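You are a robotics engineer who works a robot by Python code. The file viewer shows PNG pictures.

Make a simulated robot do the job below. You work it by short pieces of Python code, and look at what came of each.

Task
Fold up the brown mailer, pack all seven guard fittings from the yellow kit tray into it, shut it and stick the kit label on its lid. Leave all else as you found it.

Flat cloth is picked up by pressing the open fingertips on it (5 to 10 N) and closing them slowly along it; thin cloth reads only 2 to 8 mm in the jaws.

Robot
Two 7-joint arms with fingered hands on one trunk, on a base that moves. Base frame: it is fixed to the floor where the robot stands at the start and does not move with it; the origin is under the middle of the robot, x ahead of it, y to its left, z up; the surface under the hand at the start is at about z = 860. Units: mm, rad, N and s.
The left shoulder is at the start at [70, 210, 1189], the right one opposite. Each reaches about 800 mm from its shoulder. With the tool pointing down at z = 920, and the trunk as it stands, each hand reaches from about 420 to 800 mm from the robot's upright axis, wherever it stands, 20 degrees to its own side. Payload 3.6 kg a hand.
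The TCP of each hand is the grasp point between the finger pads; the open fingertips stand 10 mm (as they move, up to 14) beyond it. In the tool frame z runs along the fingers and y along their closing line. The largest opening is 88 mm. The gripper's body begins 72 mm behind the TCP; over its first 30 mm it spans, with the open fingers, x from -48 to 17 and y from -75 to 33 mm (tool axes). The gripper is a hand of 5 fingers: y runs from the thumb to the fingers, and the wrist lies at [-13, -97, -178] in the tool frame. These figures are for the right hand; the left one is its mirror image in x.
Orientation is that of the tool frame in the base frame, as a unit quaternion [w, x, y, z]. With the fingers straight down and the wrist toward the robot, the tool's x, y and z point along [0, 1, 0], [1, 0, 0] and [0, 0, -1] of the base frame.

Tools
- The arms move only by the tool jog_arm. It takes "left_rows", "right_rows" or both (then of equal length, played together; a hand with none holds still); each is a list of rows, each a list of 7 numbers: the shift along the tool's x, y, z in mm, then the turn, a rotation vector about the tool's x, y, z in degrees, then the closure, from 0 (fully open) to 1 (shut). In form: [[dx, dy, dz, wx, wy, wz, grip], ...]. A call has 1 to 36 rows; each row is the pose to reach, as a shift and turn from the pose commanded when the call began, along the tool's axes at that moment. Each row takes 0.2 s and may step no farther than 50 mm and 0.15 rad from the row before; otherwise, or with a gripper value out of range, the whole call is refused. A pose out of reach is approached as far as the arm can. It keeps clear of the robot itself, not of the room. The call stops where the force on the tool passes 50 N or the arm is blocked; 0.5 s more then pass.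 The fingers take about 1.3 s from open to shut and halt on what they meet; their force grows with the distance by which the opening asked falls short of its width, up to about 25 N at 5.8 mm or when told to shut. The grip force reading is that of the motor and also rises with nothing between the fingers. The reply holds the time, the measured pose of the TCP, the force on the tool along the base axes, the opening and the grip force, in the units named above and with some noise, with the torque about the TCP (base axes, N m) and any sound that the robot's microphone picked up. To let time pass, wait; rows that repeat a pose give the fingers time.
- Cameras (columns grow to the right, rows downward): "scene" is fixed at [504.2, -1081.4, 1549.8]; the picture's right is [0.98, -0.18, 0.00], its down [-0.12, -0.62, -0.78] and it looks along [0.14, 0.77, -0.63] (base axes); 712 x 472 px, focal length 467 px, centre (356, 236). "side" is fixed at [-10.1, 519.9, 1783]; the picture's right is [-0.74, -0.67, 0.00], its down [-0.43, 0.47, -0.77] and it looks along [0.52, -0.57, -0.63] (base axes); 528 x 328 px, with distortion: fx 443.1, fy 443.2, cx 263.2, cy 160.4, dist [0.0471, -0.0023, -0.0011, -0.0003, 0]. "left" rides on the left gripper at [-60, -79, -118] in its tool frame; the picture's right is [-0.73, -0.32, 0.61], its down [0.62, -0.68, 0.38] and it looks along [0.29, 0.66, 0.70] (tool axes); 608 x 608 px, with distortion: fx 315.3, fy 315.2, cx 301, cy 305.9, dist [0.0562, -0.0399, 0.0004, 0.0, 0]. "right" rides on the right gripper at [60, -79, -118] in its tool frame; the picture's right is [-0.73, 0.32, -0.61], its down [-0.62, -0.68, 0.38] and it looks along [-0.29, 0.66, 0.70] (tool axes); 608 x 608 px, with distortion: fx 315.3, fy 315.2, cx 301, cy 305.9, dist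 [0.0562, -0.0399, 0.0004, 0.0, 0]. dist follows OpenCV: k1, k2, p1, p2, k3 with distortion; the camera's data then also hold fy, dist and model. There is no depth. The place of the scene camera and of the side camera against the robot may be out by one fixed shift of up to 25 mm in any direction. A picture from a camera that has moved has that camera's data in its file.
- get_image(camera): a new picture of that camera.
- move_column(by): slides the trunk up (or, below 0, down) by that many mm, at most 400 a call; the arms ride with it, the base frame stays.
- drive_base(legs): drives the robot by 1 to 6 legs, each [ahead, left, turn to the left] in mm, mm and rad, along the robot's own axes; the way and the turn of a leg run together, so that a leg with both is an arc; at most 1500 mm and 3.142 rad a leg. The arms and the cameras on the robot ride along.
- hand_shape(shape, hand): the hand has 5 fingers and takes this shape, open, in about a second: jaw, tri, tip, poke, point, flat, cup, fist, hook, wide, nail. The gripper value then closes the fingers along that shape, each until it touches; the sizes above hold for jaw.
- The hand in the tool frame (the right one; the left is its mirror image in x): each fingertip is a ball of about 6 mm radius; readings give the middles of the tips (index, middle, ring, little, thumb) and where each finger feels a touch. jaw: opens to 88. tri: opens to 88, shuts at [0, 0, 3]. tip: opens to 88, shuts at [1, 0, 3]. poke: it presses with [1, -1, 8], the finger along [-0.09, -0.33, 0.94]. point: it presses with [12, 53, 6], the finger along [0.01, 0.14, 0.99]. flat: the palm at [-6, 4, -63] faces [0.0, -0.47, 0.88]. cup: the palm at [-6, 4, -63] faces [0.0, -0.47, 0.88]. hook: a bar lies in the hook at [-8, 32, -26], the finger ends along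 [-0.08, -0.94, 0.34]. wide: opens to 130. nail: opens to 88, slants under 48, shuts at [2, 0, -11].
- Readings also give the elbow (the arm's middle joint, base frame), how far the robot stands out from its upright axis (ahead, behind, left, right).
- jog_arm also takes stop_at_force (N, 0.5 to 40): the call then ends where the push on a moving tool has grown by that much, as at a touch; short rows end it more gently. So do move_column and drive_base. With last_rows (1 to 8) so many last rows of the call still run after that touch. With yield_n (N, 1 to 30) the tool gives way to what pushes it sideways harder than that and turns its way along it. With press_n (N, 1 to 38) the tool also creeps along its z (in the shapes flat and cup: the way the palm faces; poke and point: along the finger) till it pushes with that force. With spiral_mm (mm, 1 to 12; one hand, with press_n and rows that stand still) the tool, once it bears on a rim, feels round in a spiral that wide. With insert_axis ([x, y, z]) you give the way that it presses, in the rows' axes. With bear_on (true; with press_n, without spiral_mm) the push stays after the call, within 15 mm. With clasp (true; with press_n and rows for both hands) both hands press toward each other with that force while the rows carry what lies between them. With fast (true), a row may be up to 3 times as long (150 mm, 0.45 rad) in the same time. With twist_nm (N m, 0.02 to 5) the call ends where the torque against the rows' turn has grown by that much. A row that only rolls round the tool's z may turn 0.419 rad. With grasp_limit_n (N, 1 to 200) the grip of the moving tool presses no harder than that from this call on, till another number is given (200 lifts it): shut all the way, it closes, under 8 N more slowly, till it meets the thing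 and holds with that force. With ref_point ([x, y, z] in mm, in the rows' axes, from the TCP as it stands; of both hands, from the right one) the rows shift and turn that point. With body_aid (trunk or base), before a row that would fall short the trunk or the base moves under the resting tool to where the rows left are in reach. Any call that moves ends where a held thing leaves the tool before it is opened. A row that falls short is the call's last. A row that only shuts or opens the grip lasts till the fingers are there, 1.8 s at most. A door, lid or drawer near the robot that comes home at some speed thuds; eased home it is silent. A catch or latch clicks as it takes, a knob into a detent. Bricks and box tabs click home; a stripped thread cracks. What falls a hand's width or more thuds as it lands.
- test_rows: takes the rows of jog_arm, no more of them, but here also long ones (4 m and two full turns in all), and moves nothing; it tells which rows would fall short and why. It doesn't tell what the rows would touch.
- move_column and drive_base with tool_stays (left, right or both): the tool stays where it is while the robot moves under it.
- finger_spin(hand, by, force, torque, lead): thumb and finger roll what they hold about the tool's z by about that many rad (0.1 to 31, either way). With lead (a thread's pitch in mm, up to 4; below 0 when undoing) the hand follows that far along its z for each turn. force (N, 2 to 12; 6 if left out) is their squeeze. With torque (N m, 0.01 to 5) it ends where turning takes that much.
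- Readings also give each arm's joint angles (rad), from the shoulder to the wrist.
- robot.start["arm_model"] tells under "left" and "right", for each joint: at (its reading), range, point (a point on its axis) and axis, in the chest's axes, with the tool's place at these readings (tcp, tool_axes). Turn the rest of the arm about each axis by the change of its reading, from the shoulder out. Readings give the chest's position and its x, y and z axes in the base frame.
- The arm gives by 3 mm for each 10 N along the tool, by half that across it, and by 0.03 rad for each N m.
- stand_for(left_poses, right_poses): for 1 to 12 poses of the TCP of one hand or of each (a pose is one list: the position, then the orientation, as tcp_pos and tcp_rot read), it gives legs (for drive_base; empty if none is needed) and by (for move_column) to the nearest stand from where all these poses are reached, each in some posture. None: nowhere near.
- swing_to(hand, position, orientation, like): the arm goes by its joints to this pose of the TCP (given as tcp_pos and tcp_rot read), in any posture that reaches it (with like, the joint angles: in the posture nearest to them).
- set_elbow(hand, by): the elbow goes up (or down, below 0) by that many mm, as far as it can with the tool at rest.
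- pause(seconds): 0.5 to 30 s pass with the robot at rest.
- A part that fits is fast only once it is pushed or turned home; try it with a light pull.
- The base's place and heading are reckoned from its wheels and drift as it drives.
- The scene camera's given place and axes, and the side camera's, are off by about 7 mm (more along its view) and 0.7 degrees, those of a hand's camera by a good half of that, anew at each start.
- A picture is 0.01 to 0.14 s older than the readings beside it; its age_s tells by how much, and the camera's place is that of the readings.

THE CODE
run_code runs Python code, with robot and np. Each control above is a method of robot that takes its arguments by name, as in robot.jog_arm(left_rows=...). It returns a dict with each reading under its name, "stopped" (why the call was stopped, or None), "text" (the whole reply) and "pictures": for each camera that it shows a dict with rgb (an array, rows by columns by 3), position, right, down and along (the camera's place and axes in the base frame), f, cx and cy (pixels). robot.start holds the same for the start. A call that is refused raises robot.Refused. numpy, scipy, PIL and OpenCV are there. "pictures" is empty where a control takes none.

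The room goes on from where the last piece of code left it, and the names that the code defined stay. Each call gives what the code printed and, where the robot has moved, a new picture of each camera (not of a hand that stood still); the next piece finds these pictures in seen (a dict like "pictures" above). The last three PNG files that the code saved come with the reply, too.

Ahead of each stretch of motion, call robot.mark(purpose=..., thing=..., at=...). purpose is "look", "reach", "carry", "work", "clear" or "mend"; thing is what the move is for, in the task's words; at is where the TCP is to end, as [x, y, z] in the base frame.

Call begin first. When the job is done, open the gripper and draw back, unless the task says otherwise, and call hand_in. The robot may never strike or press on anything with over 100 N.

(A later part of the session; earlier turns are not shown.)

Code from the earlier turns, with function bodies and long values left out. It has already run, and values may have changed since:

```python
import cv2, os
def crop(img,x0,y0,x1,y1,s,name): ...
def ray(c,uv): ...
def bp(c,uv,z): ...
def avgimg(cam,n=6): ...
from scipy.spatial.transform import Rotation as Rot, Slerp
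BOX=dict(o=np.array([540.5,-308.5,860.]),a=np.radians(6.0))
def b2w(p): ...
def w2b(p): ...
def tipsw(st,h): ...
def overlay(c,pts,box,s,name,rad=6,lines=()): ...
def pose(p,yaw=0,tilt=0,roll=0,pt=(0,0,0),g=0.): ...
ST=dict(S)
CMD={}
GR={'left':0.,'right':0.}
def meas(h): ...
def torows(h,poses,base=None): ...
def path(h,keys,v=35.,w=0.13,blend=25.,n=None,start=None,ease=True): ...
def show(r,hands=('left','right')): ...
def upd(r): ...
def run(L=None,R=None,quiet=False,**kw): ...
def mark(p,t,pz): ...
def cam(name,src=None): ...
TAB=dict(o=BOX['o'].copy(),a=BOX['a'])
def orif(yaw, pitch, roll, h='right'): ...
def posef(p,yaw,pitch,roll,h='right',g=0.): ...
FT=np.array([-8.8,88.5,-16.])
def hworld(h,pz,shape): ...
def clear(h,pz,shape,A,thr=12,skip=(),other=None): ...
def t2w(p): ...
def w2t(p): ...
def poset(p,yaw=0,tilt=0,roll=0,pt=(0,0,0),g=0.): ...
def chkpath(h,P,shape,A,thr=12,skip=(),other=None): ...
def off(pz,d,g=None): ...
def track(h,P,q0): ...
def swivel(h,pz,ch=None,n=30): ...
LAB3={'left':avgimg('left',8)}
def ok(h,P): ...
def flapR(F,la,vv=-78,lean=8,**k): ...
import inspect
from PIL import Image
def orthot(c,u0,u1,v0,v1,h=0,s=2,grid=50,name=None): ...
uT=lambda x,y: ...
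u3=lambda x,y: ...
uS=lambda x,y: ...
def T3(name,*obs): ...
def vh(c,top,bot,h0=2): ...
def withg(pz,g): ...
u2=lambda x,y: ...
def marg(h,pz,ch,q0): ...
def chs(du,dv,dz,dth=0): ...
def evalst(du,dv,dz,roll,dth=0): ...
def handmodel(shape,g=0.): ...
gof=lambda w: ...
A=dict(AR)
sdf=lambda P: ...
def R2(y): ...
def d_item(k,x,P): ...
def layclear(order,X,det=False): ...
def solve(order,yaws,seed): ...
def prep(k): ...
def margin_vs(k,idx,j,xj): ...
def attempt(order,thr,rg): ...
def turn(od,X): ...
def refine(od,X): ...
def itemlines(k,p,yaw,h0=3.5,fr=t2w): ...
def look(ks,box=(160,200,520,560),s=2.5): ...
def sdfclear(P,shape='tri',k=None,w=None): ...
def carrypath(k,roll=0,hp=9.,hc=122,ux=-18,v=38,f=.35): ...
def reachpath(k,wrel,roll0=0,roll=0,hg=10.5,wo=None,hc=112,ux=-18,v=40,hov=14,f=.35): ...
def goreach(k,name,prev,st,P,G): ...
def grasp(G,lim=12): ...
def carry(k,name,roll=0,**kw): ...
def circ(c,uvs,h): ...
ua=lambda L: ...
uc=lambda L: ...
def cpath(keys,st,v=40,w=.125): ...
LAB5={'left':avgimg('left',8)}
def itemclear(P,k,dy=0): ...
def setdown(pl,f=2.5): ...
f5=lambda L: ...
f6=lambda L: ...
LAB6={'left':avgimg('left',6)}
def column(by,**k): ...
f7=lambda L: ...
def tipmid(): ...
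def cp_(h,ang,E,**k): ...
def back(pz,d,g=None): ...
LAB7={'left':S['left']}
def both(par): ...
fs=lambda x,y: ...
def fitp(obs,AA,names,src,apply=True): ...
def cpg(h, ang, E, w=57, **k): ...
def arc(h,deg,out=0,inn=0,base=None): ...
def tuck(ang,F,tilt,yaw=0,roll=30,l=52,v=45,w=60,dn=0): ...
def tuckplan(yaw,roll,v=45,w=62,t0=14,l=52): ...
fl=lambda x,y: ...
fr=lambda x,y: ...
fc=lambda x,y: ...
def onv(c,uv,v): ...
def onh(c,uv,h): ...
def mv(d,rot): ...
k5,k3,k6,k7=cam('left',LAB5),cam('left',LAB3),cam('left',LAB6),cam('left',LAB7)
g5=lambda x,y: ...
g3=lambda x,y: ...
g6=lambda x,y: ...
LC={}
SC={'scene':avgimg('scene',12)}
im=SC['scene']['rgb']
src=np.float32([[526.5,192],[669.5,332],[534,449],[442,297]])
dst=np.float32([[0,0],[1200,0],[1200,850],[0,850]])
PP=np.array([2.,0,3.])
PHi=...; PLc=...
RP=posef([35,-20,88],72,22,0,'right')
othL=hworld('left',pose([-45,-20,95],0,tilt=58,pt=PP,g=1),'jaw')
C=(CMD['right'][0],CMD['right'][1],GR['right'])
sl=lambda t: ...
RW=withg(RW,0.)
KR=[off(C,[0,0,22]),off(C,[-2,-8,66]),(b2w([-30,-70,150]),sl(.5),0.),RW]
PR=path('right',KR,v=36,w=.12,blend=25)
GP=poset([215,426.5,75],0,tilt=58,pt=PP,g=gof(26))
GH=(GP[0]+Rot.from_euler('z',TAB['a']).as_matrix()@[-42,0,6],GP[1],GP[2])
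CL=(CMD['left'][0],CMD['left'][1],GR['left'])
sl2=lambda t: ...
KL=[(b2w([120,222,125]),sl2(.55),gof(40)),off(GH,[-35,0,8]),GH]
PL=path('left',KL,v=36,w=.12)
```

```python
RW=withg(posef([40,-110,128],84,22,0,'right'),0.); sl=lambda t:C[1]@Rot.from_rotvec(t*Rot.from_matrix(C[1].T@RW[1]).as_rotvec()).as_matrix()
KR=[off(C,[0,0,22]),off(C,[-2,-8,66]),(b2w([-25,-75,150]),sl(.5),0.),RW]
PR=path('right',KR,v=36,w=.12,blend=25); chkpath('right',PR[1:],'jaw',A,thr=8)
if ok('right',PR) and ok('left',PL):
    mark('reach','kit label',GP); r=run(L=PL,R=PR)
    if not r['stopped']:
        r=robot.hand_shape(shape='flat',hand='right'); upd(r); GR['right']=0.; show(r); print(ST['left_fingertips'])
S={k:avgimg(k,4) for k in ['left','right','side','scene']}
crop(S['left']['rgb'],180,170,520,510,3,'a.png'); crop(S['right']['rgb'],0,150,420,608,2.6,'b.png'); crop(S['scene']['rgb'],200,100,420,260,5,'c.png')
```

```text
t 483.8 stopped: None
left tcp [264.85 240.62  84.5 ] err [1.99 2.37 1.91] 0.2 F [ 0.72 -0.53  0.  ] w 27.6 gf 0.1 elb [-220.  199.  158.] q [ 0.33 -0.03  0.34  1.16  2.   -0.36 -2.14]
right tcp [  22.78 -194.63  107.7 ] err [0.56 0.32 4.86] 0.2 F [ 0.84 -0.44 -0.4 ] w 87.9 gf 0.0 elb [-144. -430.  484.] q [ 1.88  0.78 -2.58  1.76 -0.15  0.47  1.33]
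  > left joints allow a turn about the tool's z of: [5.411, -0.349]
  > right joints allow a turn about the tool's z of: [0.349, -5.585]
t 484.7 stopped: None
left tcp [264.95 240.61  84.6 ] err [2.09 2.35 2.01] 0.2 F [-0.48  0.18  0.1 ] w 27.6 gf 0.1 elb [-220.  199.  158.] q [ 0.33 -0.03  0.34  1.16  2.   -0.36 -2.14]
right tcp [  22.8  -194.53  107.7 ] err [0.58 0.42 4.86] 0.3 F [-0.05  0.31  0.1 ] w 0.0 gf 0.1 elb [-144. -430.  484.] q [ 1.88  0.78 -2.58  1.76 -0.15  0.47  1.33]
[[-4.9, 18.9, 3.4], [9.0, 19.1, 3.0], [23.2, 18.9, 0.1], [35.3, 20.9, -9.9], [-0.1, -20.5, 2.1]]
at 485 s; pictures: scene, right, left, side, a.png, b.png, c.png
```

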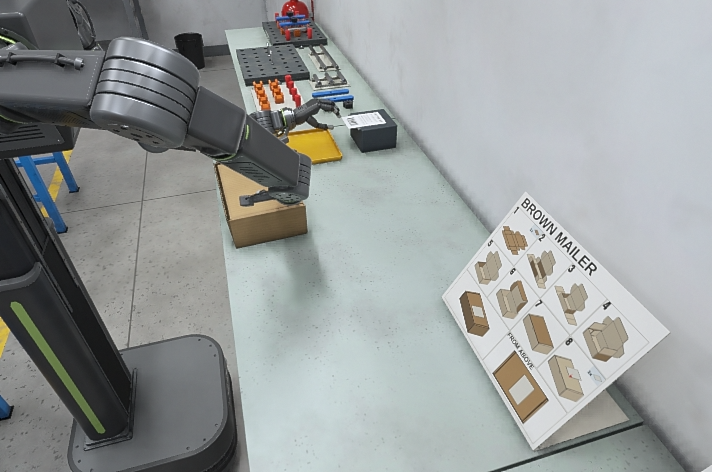

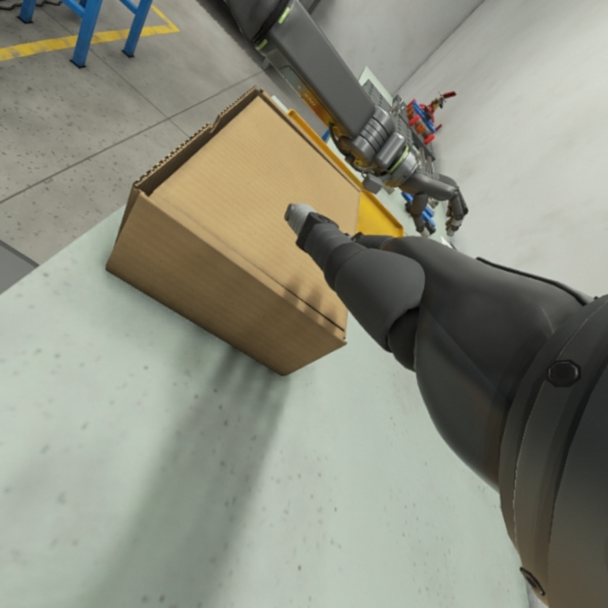

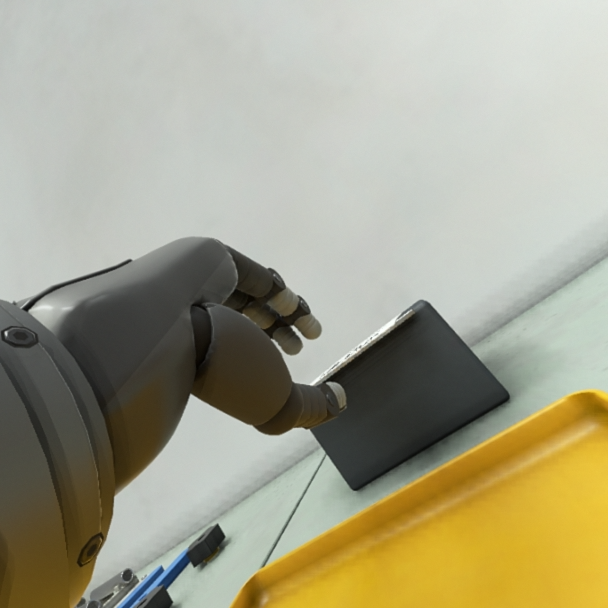

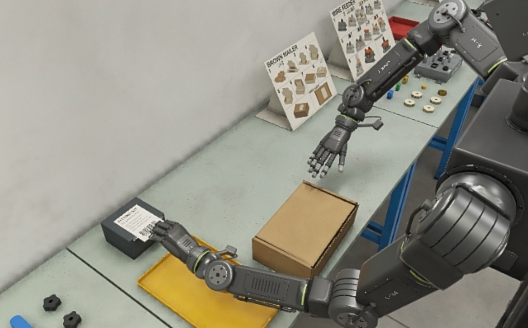

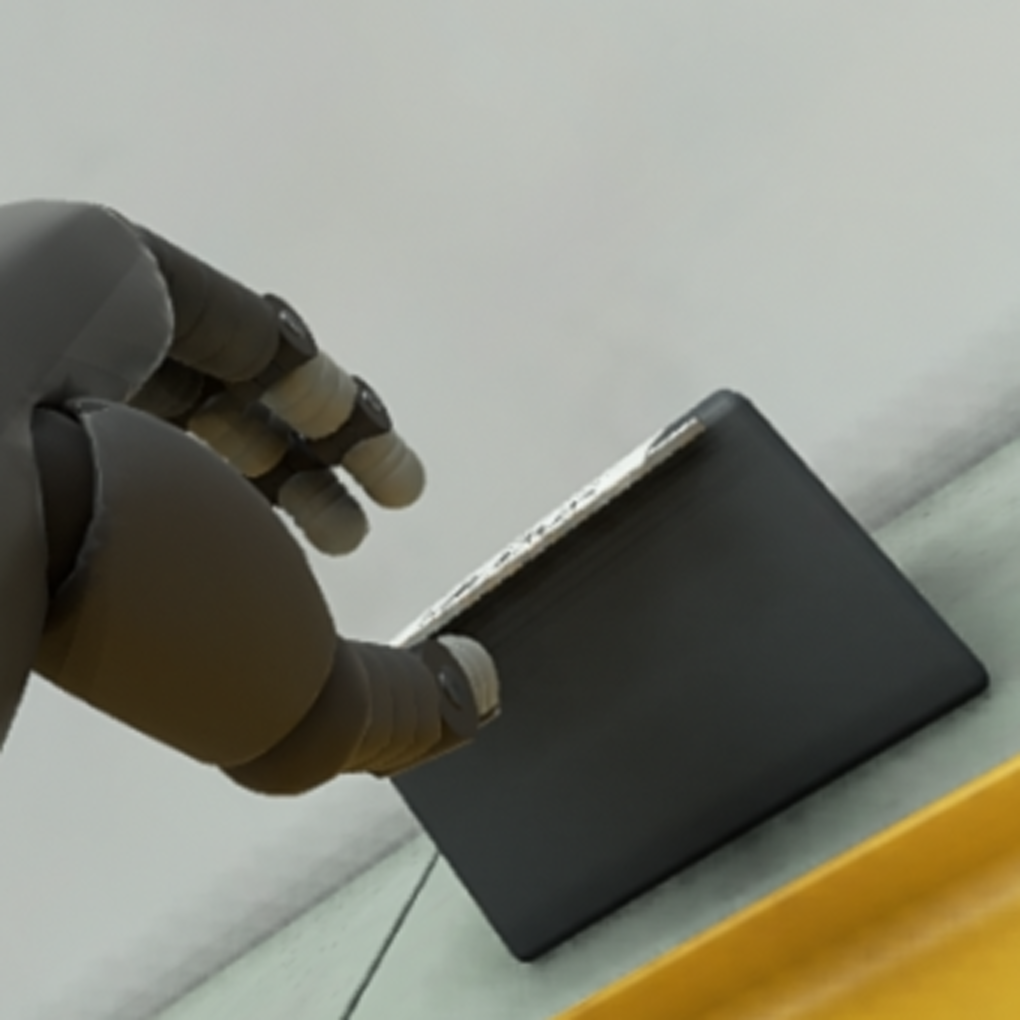

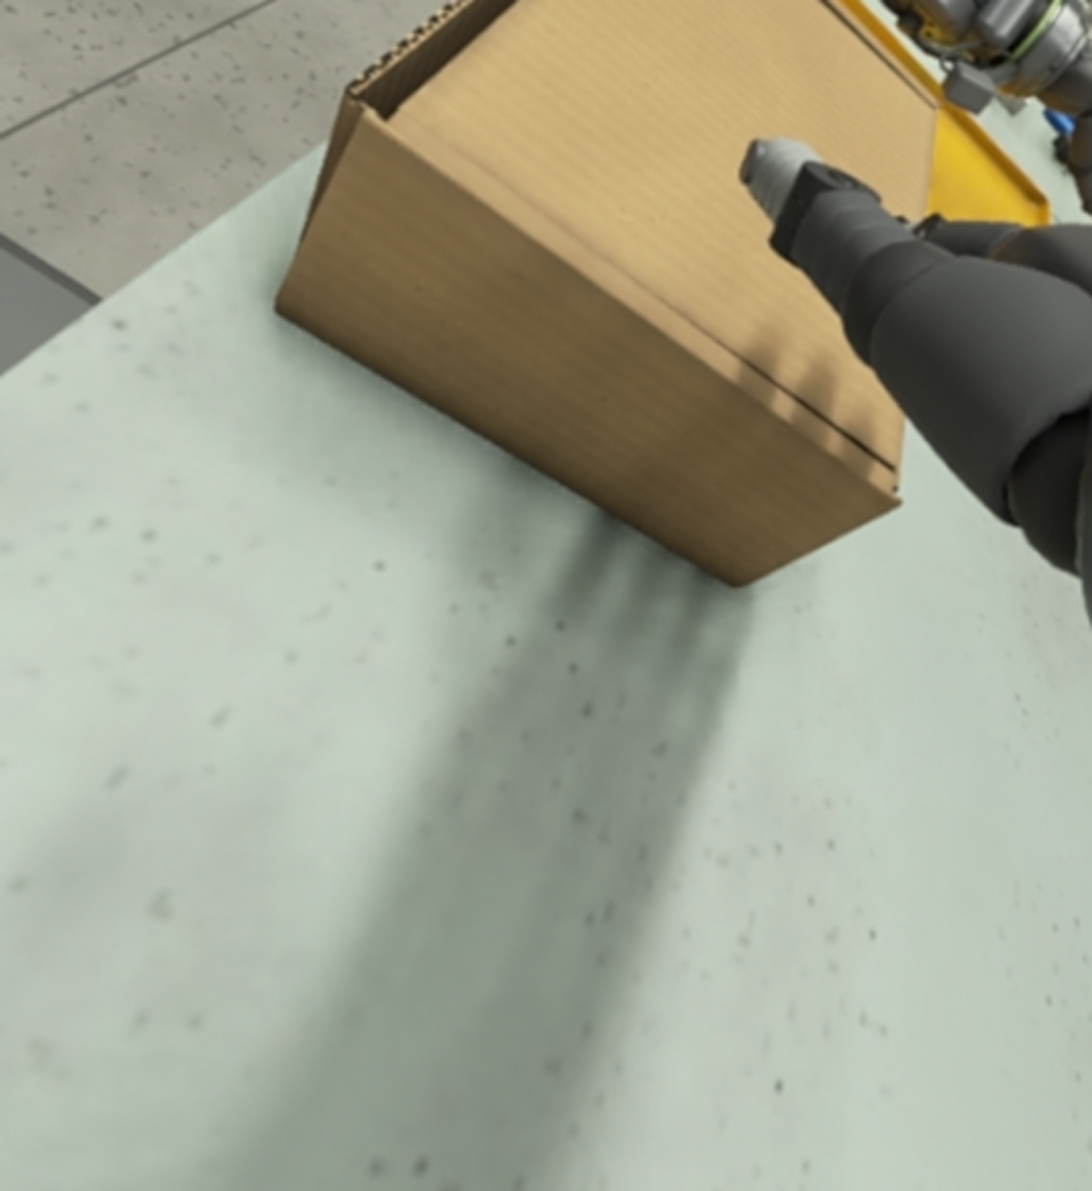

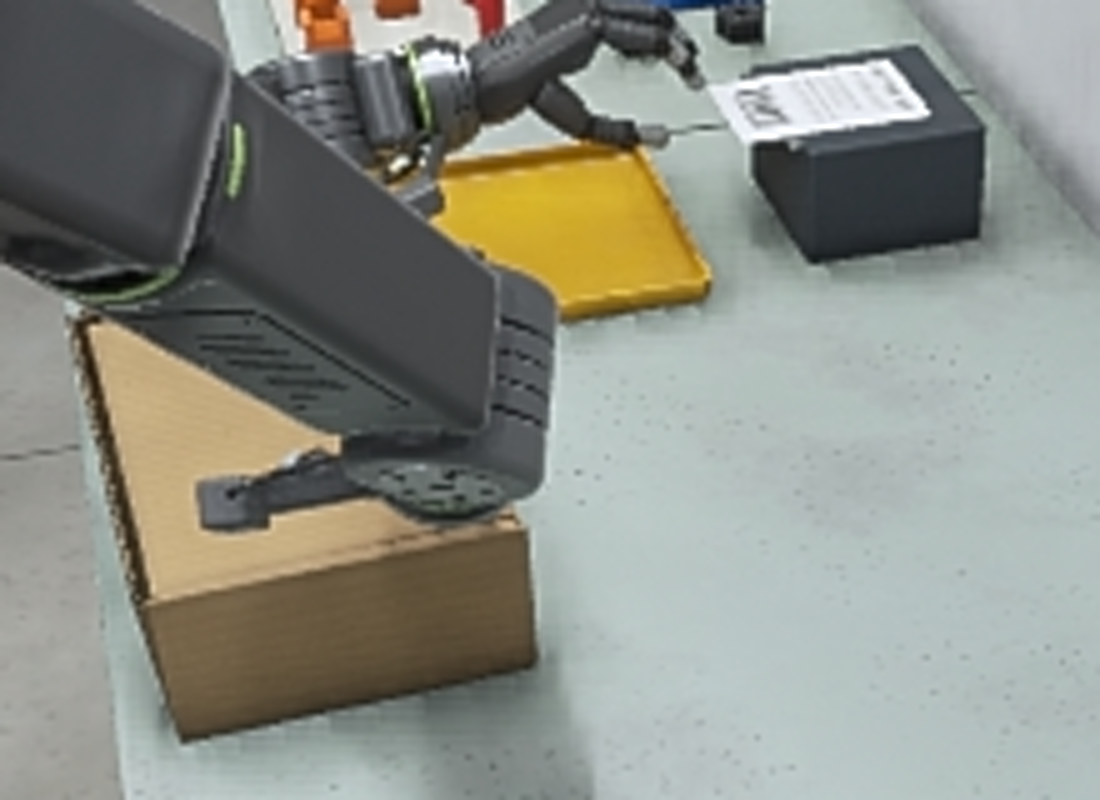

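```python
LAB8={'left':avgimg('left',12)}; k8=cam('left',LAB8); print(w2t(k8['position']).round(1))
im=LAB8['left']['rgb'].astype(float); crop((255*(im/255)**.8).astype(np.uint8),295,285,445,405,8,'a.png')
pts=[t2w(LC[k]) for k in ('nr','nl','fl','fr','nr')]
overlay(k8,tipsw(ST,'left')[[0,1,4]],(280,285,445,425),7,'b.png',lines=[pts]);
crop(S['scene']['rgb'],300,90,400,150,11,'c.png')
```

```text
[ 27.9 373.4  82.1]
at 485 s; pictures: a.png, b.png, c.png
```

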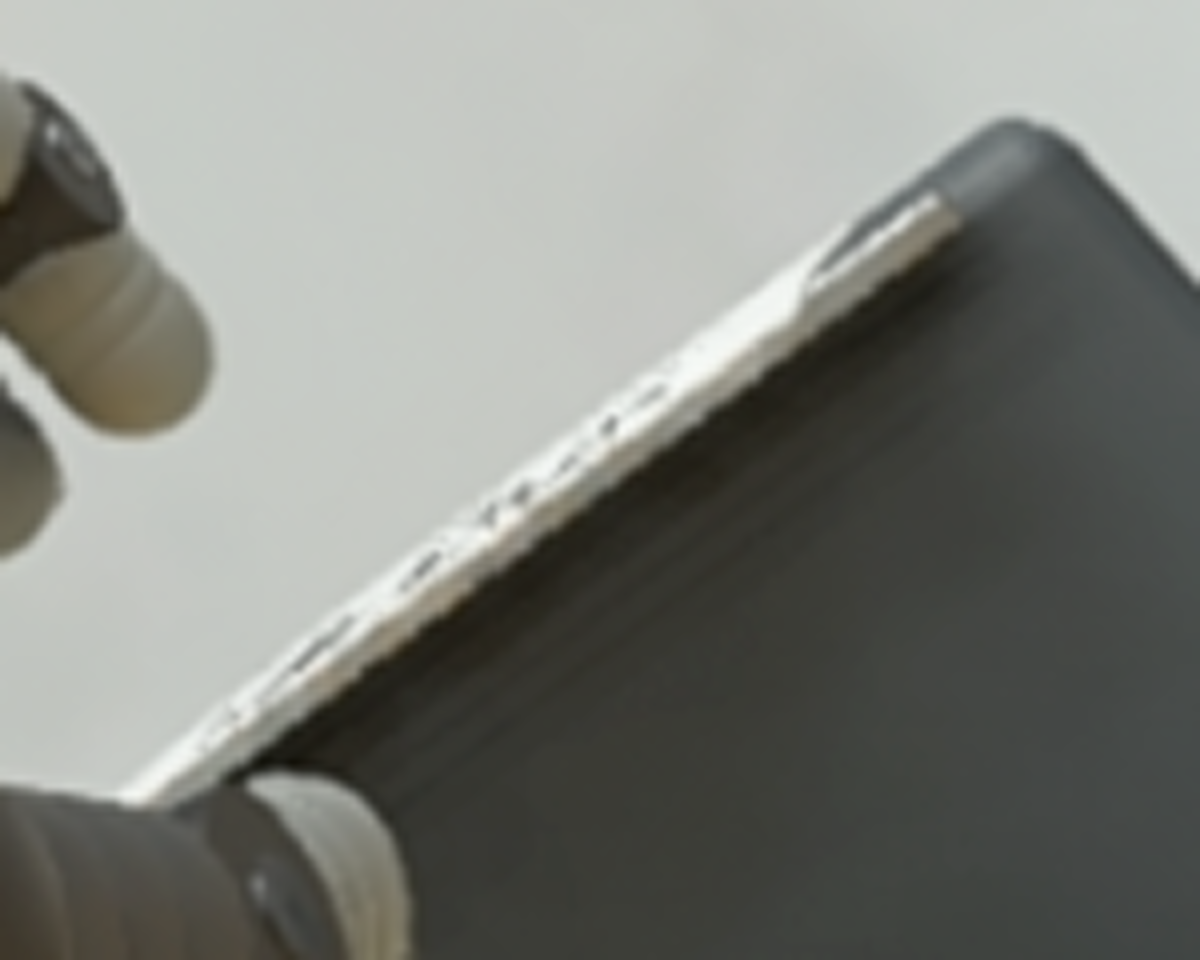

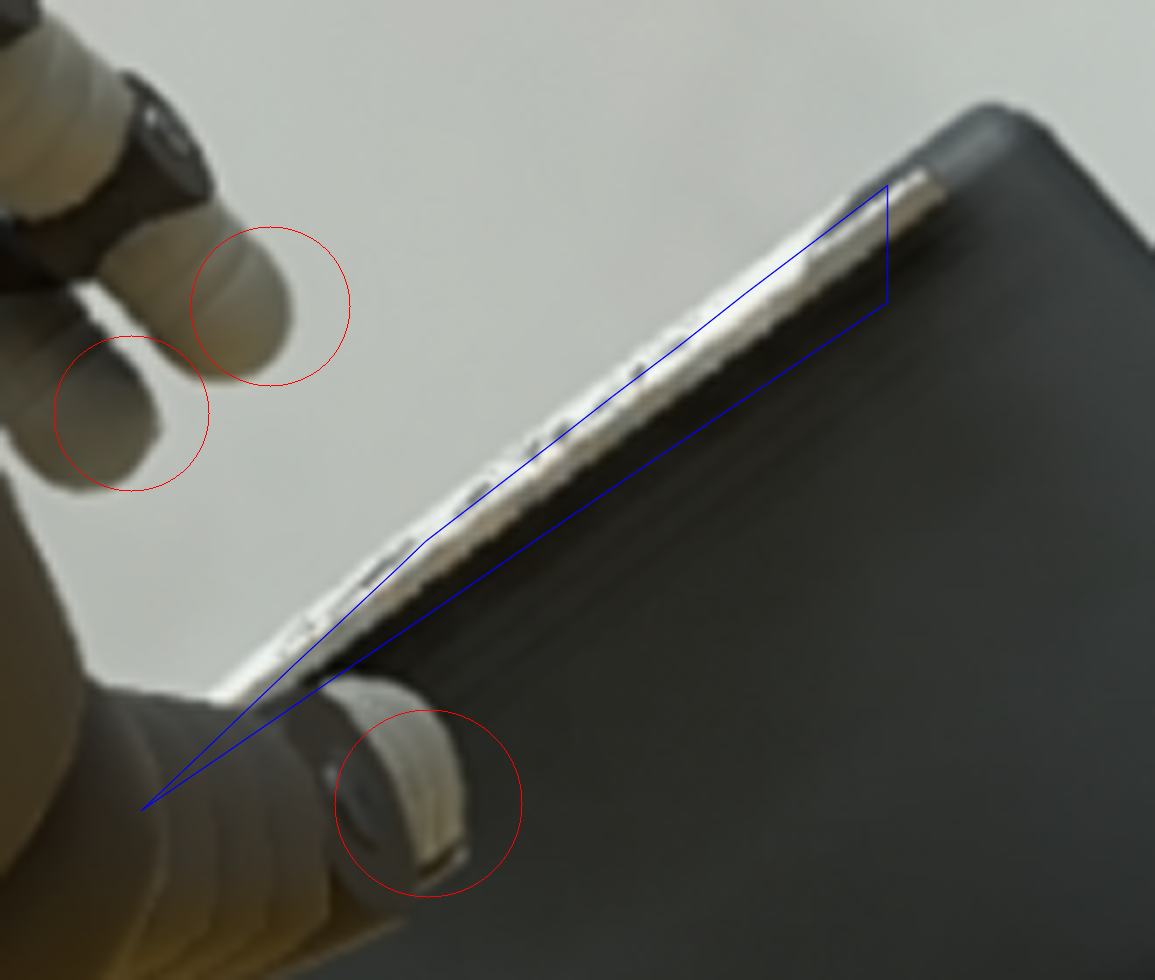

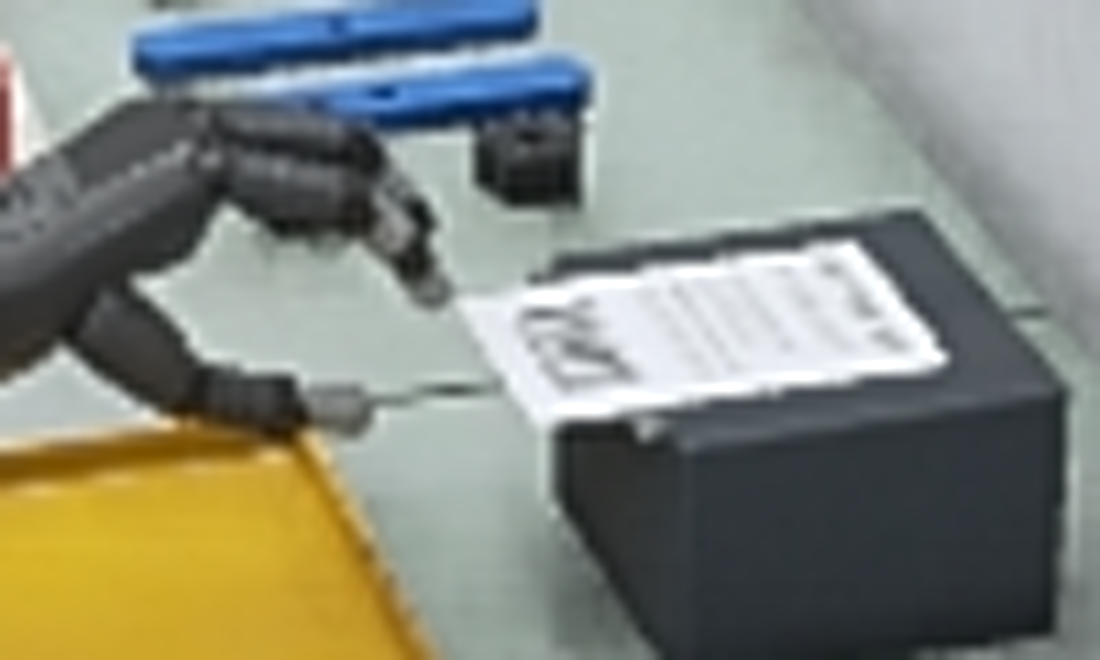

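```python
g8=lambda x,y:((x+.5)/8-.5+295,(y+.5)/8-.5+285); sh=np.array([50/7,10/7])
for nm,d in (('raw',0*sh),('tips',sh)):
    T3(nm+' near right',(k5,g5(680,724)),(k3,g3(855,722)),(k6,g6(340,84)),(k8,np.array(g8(802,305))+d))
    T3(nm+' lip right',(k5,g5(768,530)),(k3,g3(917,598)),(k8,np.array(g8(935,198))+d))
    for uv in ((802,305),(460,560),(150,795)):
        t,v=ray(k8,np.array(g8(*uv))+d); t=w2t(t); v=v[0]@Rot.from_euler('z',TAB['a']).as_matrix(); print('   ',(t+v*(203-t[0])/v[0]).round(1))
for n,c,g_,p1,p2 in (('5',k5,g5,(680,724),(155,1040)),('3',k3,g3,(855,722),(258,711)),('6',k6,g6,(340,84),(508,430))):
    print(n,w2t(bp(c,g_(*p1),860+76)).round(1),w2t(bp(c,g_(*p2),860+76)).round(1))
print('far',w2t(bp(k5,g5(665,232),936)).round(1),w2t(bp(k5,g5(270,535),936)).round(1),w2t(bp(k3,g3(787,232),936)).round(1),w2t(bp(k3,g3(277,183),936)).round(1))
print('lip',w2t(bp(k5,g5(768,530),935.5)).round(1),w2t(bp(k3,g3(917,598),935.5)).round(1))
print(w2t(tipsw(ST,'left')).round(1))
```

```text
raw near right [204.8 390.2  74.4] [1.9, 4.4, 3.7, 3.2]
raw lip right [223.5 378.4  76.6] [1.7, 2.5, 3.2]
    [203.  391.6  77.2]
    [203.  421.   77.3]
    [203.  450.6  77.2]
tips near right [206.2 389.4  72.8] [1.7, 3.8, 3.4, 1.5]
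tips lip right [226.6 377.7  74.2] [0.7, 2.1, 1.5]
    [203.  389.3  74.4]
    [203.  418.3  74.3]
    [203.  447.5  74.1]
5 [197.7 387.9  76. ] [196.8 460.7  76. ]
3 [199.2 387.1  76. ] [198.1 462.   76. ]
6 [207.  393.2  76. ] [206.  463.2  76. ]
far [309.9 389.9  76. ] [308.5 462.8  76. ] [312.8 388.4  76. ] [312.  463.4  76. ]
lip [222.6 377.4  75.5] [226.3 375.8  75.5]
[[185.3 422.   98.9]
 [185.1 435.9  99.2]
 [182.6 450.1 100.6]
 [175.2 462.2 107.6]
 [163.4 426.9  66.1]]
at 485 s; pictures: none, as the robot has not moved
```

```python
GP=poset([213.5,425.5,74],0,tilt=58,pt=PP,g=gof(26))
P=path('left',[off(GP,[-22,0,0]),GP],v=14,ease=True); print(len(P))
if ok('left',P):
    r=run(L=P,stop_at_force=4); print(w2t(tipsw(ST,'left')).round(1)); print('pinch',w2t(meas('left')[0]+meas('left')[1]@PP).round(1))
S={k:avgimg(k,4) for k in ['left','side','scene']}
crop(S['left']['rgb'],220,220,500,480,4,'a.png'); crop(S['scene']['rgb'],300,90,400,150,11,'b.png'); crop(S['side']['rgb'],95,180,215,280,9,'c.png')
```

```text
4
t 487.0 stopped: None
left tcp [305.17 235.    77.7 ] err [ 1.92 -0.15  2.11] 0.3 F [-0.07  0.82 -0.2 ] w 27.6 gf 0.1 elb [-171.  198.  184.] q [ 0.51 -0.03  0.41  0.87  2.15 -0.44 -2.4 ]
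  > left joints allow a turn about the tool's z of: [5.411, -0.524]
[[225.7 418.5  92. ]
 [225.5 432.4  92.4]
 [222.9 446.6  93.7]
 [215.5 458.8 100.7]
 [203.9 423.4  59.2]]
pinch [215.4 425.4  76.1]
at 487 s; pictures: scene, left, side, a.png, b.png, c.png
```

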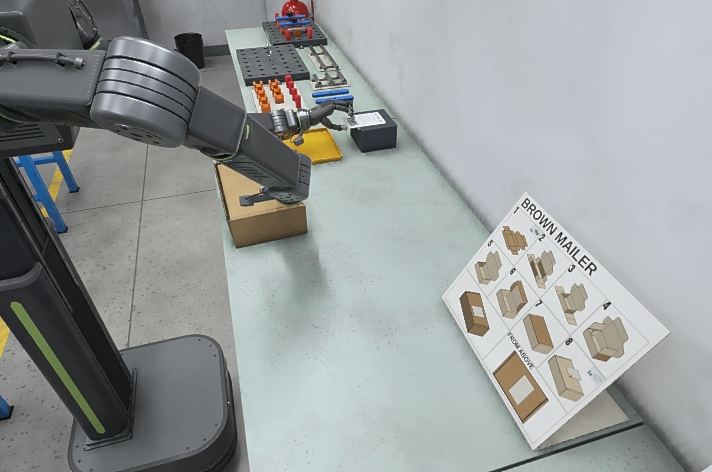

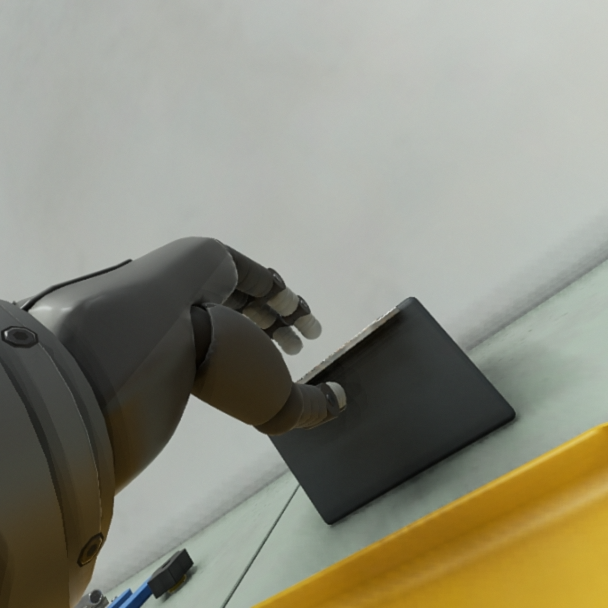

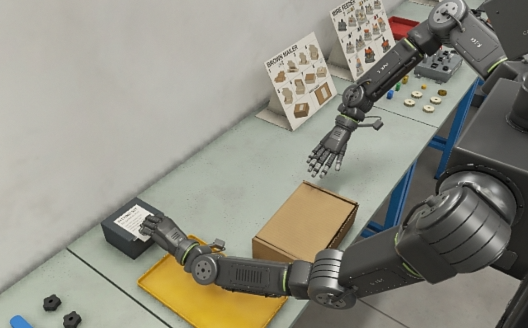

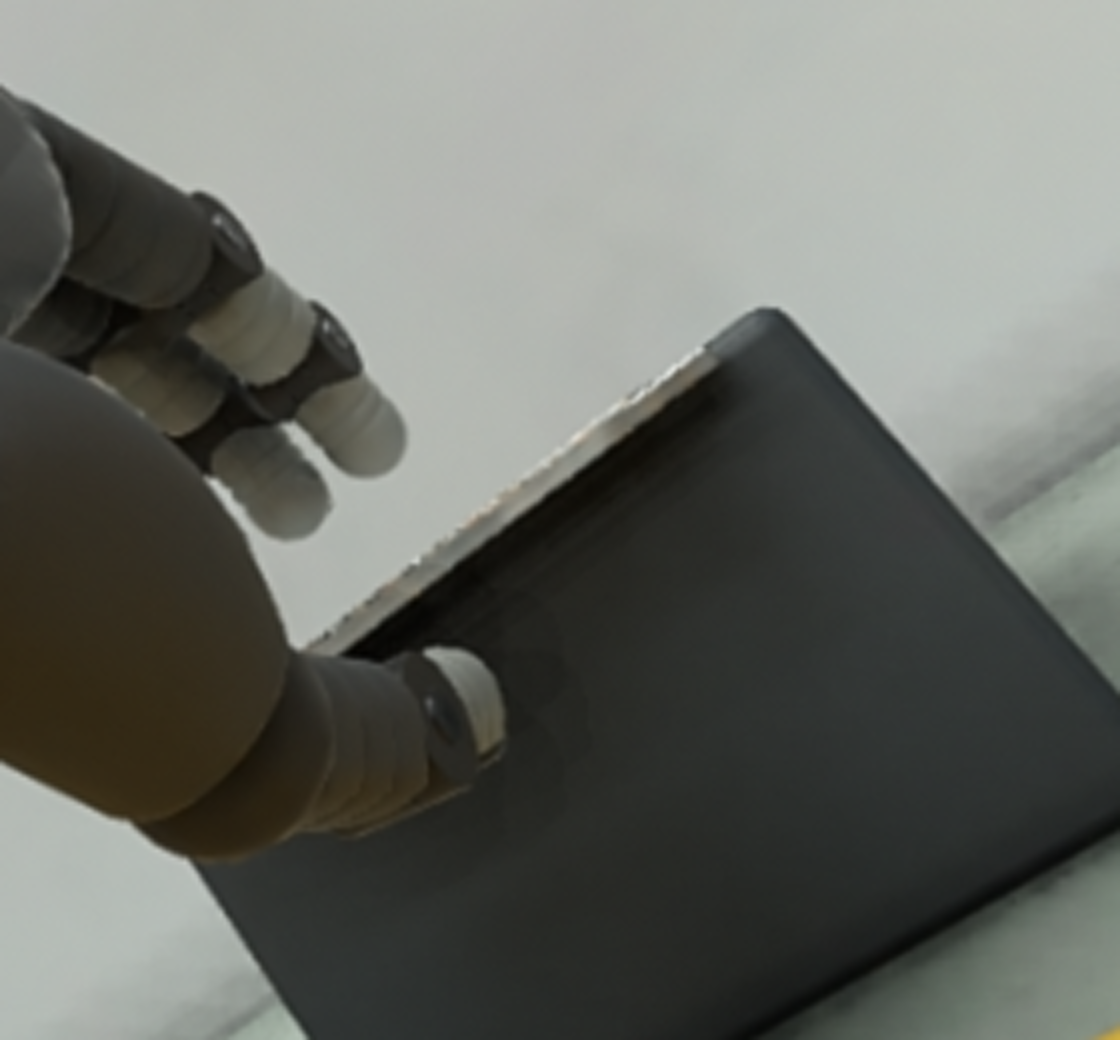

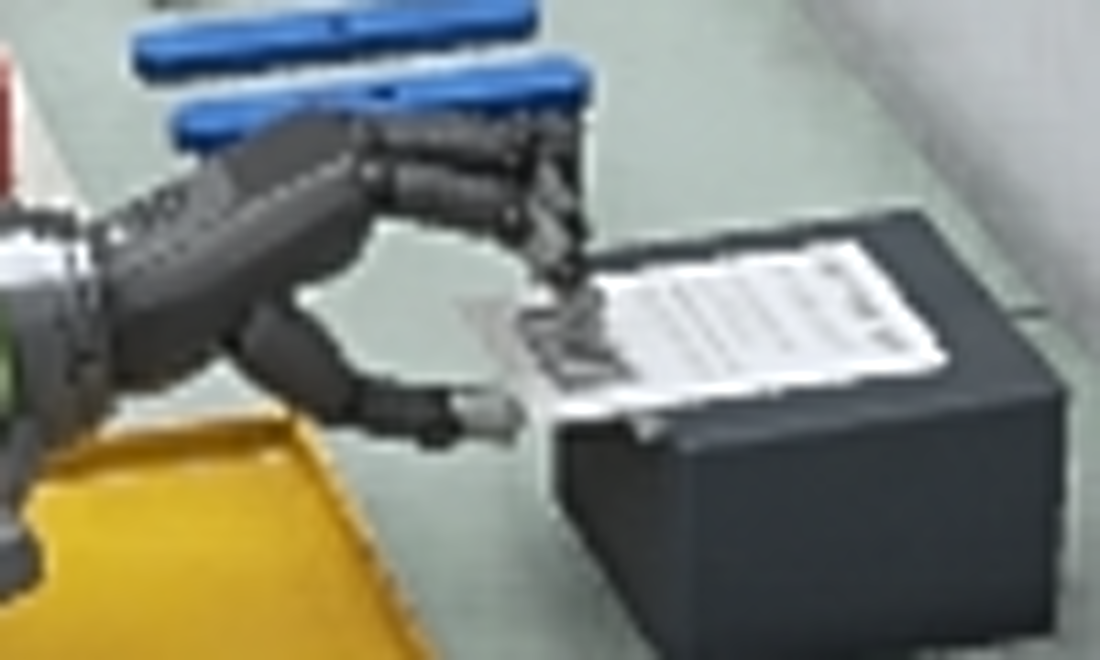

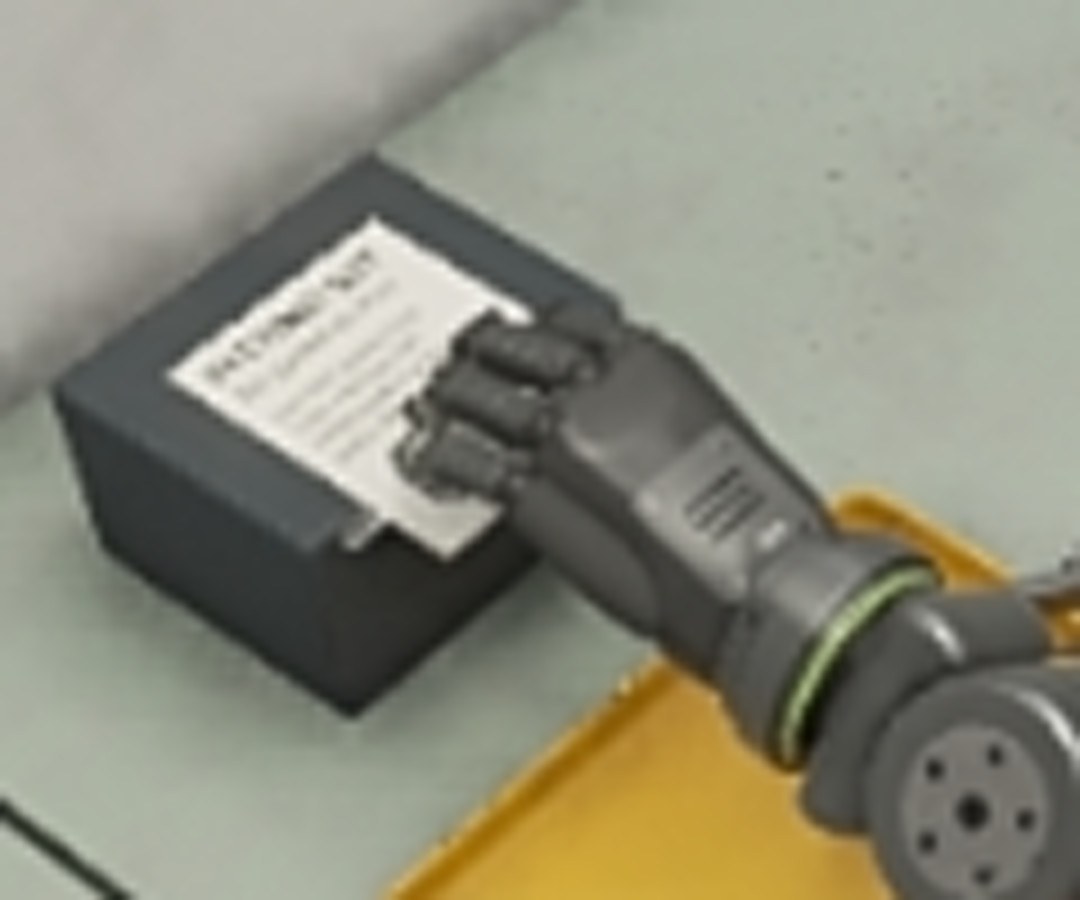

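```python
cs=avgimg('scene',6); cd=avgimg('side',6); cl=avgimg('left',4)
Image.fromarray(cv2.resize(cs['rgb'],None,fx=2,fy=2,interpolation=cv2.INTER_CUBIC)).save('a.png')
Image.fromarray(cv2.resize(cd['rgb'],None,fx=2.5,fy=2.5,interpolation=cv2.INTER_CUBIC)).save('b.png')
Image.fromarray(cv2.resize(cl['rgb'],None,fx=1.6,fy=1.6,interpolation=cv2.INTER_CUBIC)).save('c.png')
print(FT, BOX, TAB)
```

```text
[ -8.8  88.5 -16. ] {'o': array([ 441.14, -134.29,  860.  ]), 'a': np.float64(0.16561210775268395)} {'o': array([ 539.82, -297.03,  860.  ]), 'a': np.float64(0.11344640137963143)}
at 487 s; pictures: a.png, b.png, c.png
```

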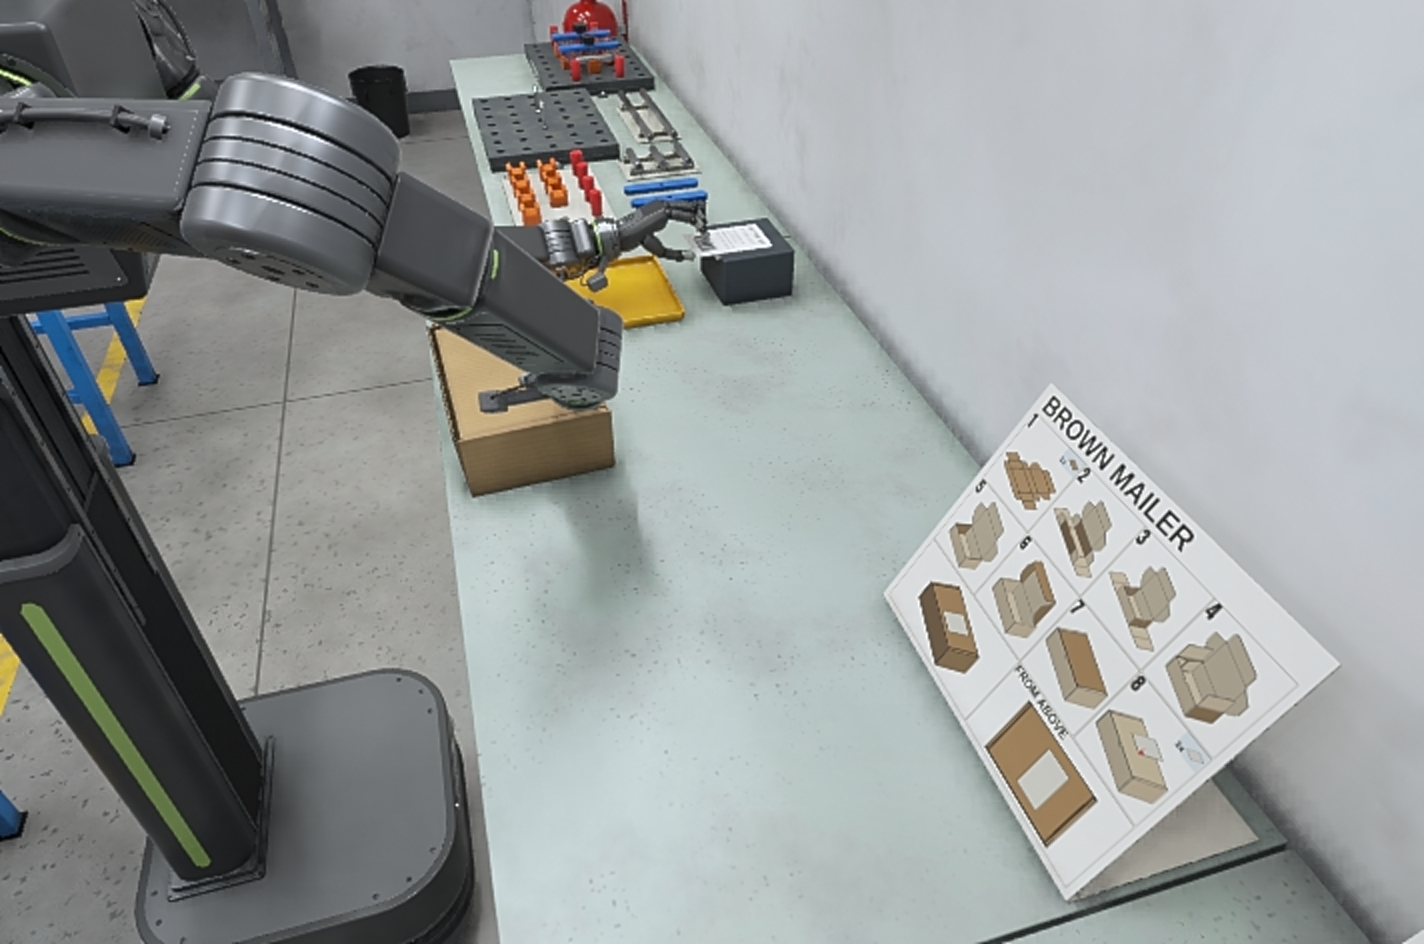

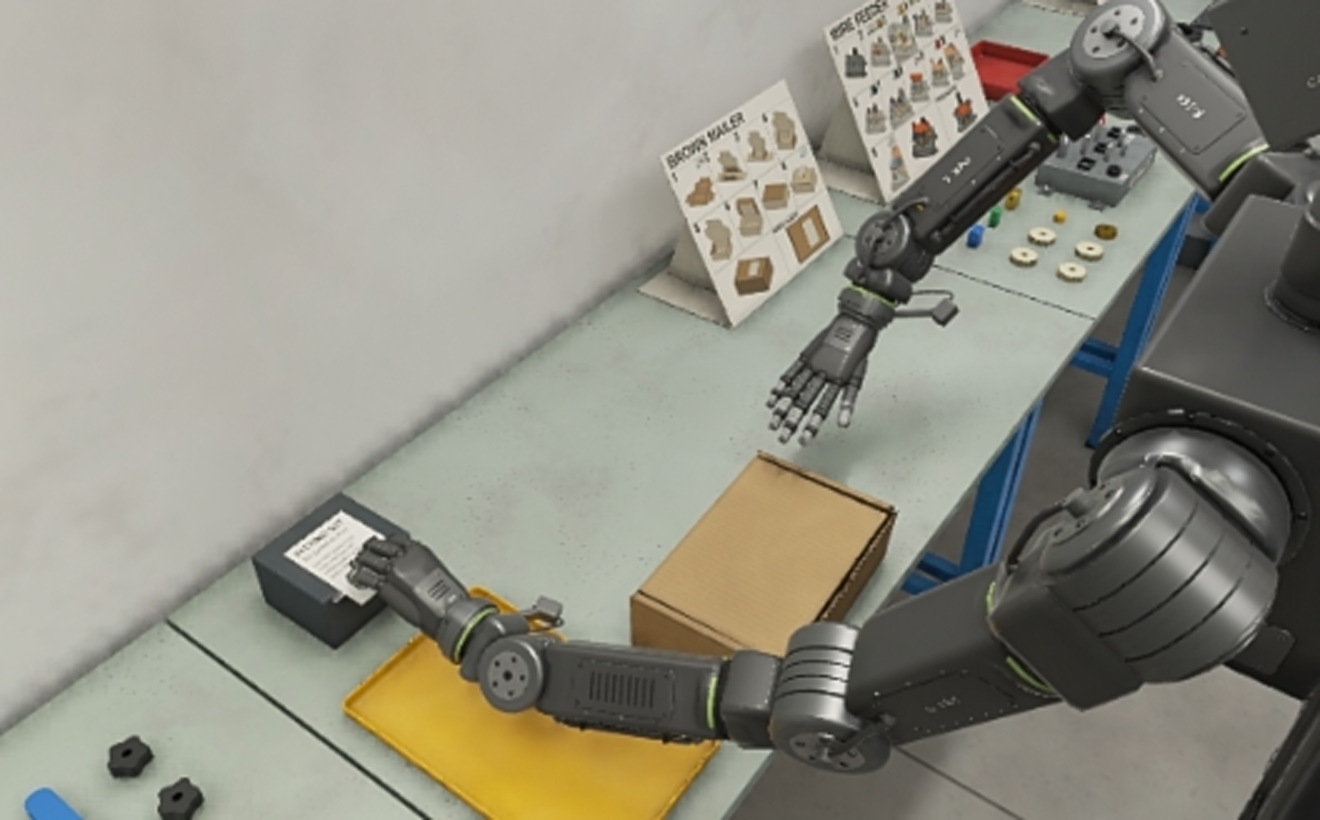

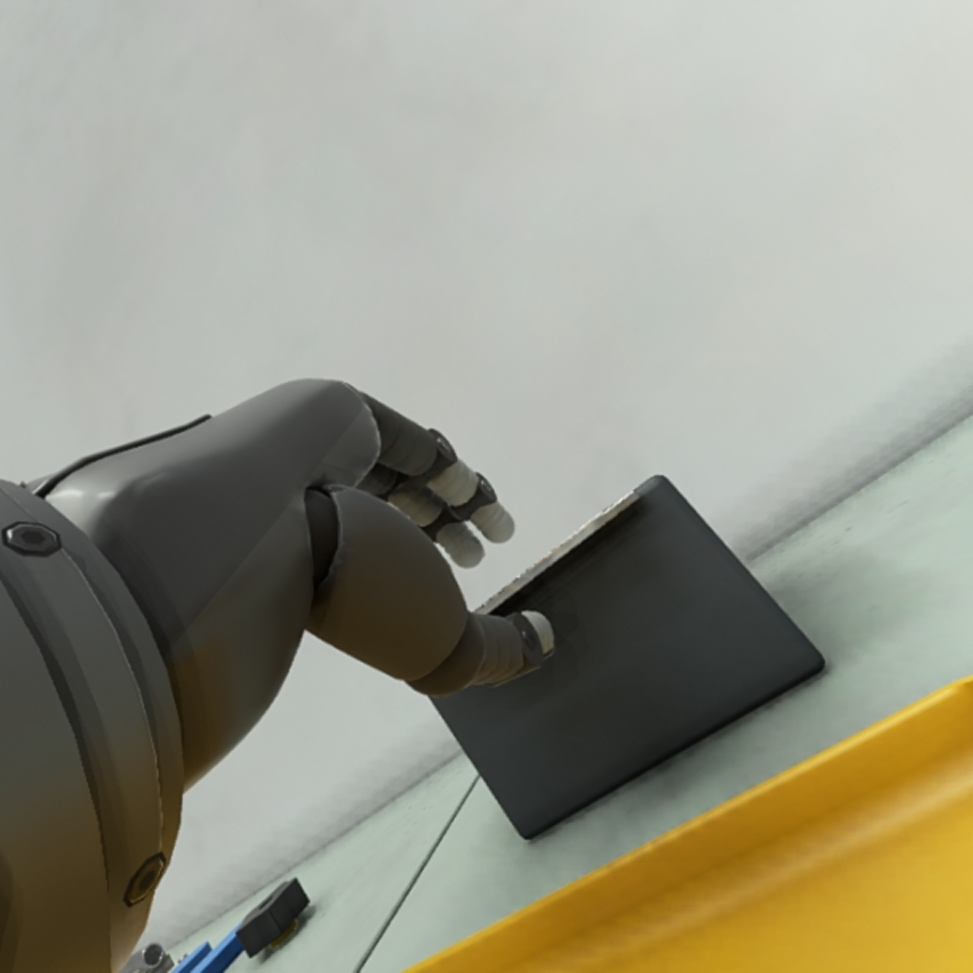

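```python
G1=withg((CMD['left'][0],CMD['left'][1],0),1.0)
mark('reach','kit label',G1)
r=run(L=[G1],grasp_limit_n=10)
print(r['text'])
cl=avgimg('left',3); cs=avgimg('scene',6); cd=avgimg('side',6)
crop(cl['rgb'],200,230,480,480,3.5,'a.png')
crop(cs['rgb'],300,80,420,170,8,'b.png')
crop(cd['rgb'],90,185,210,275,8,'c.png')
```

```text
t 488.9 stopped: None
left tcp [304.12 235.38  79.3 ] err [0.87 0.23 3.71] 0.5 F [-0.05 -0.3   4.  ] w 0.0 gf 9.7 elb [-171.  198.  184.] q [ 0.52 -0.03  0.41  0.87  2.15 -0.45 -2.4 ]
  > left_mean force: [-0.42, -0.21, 0.62]
  > left_touch: [[-4.7, 0.0, 5.1], [11.1, 1.1, 6.5], [22.8, -1.7, 2.0], -, [-0.1, -5.2, -4.9]]
  > right_mean force: [0.19, 0.03, 0.11]
  > left joints allow a turn about the tool's z of: [5.411, -0.524]
time_s: 488.9
left_tcp_pos: [702.3, 148.0, 939.3]
left_tcp_rot: [0.325, 0.582, 0.65, 0.364]
left_contact_force: [0.0, -0.3, 4.0]
left_mean force: [-0.42, -0.21, 0.62]
left_torque: [0.01, -0.11, 0.0]
left_width: 0.0
left_grasp_force: 9.7
left_shape: jaw
left_fingertips: [[-4.5, 2.8, 4.1], [9.9, 5.6, 3.3], [23.1, 3.1, 0.6], [35.5, 0.8, -10.4], [0.4, -7.1, 2.0]]
left_touch: [[-4.7, 0.0, 5.1], [11.1, 1.1, 6.5], [22.8, -1.7, 2.0], -, [-0.1, -5.2, -4.9]]
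left_joint angles: [0.515, -0.031, 0.412, 0.866, 2.149, -0.447, -2.398]
left_elbow: [239.8, 33.3, 1044.5]
right_tcp_pos: [495.3, -322.8, 967.7]
right_tcp_rot: [0.0, -0.028, 0.998, 0.054]
right_contact_force: [0.4, 0.3, -0.6]
right_mean force: [0.19, 0.03, 0.11]
right_torque: [0.0, -0.02, 0.0]
right_width: 0.0
right_grasp_force: 0.1
right_shape: flat
right_fingertips: [[8.5, 78.1, -17.4], [-9.1, 89.5, -15.5], [-27.5, 82.6, -19.8], [-46.6, 62.9, -31.1], [33.0, 48.1, -40.3]]
right_joint angles: [1.873, 0.773, -2.58, 1.758, -0.154, 0.466, 1.328]
right_elbow: [368.7, -582.3, 1342.4]
left joints allow a turn about the tool's z of: [5.411, -0.524]
trunk travel left (down, up): [-835.0, 105.0]
robot x, y, heading: [25.4, -206.8, 0.12]
stands out: [730.0, 267.0, 341.0, 493.0]
chest position: [27.7, -207.3, 1298.6]
chest axes: [[0.993, 0.1178, -0.0023], [-0.1178, 0.993, 0.0008], [0.0024, -0.0005, 1.0]]
at 489 s; pictures: scene, left, side, a.png, b.png, c.png
```

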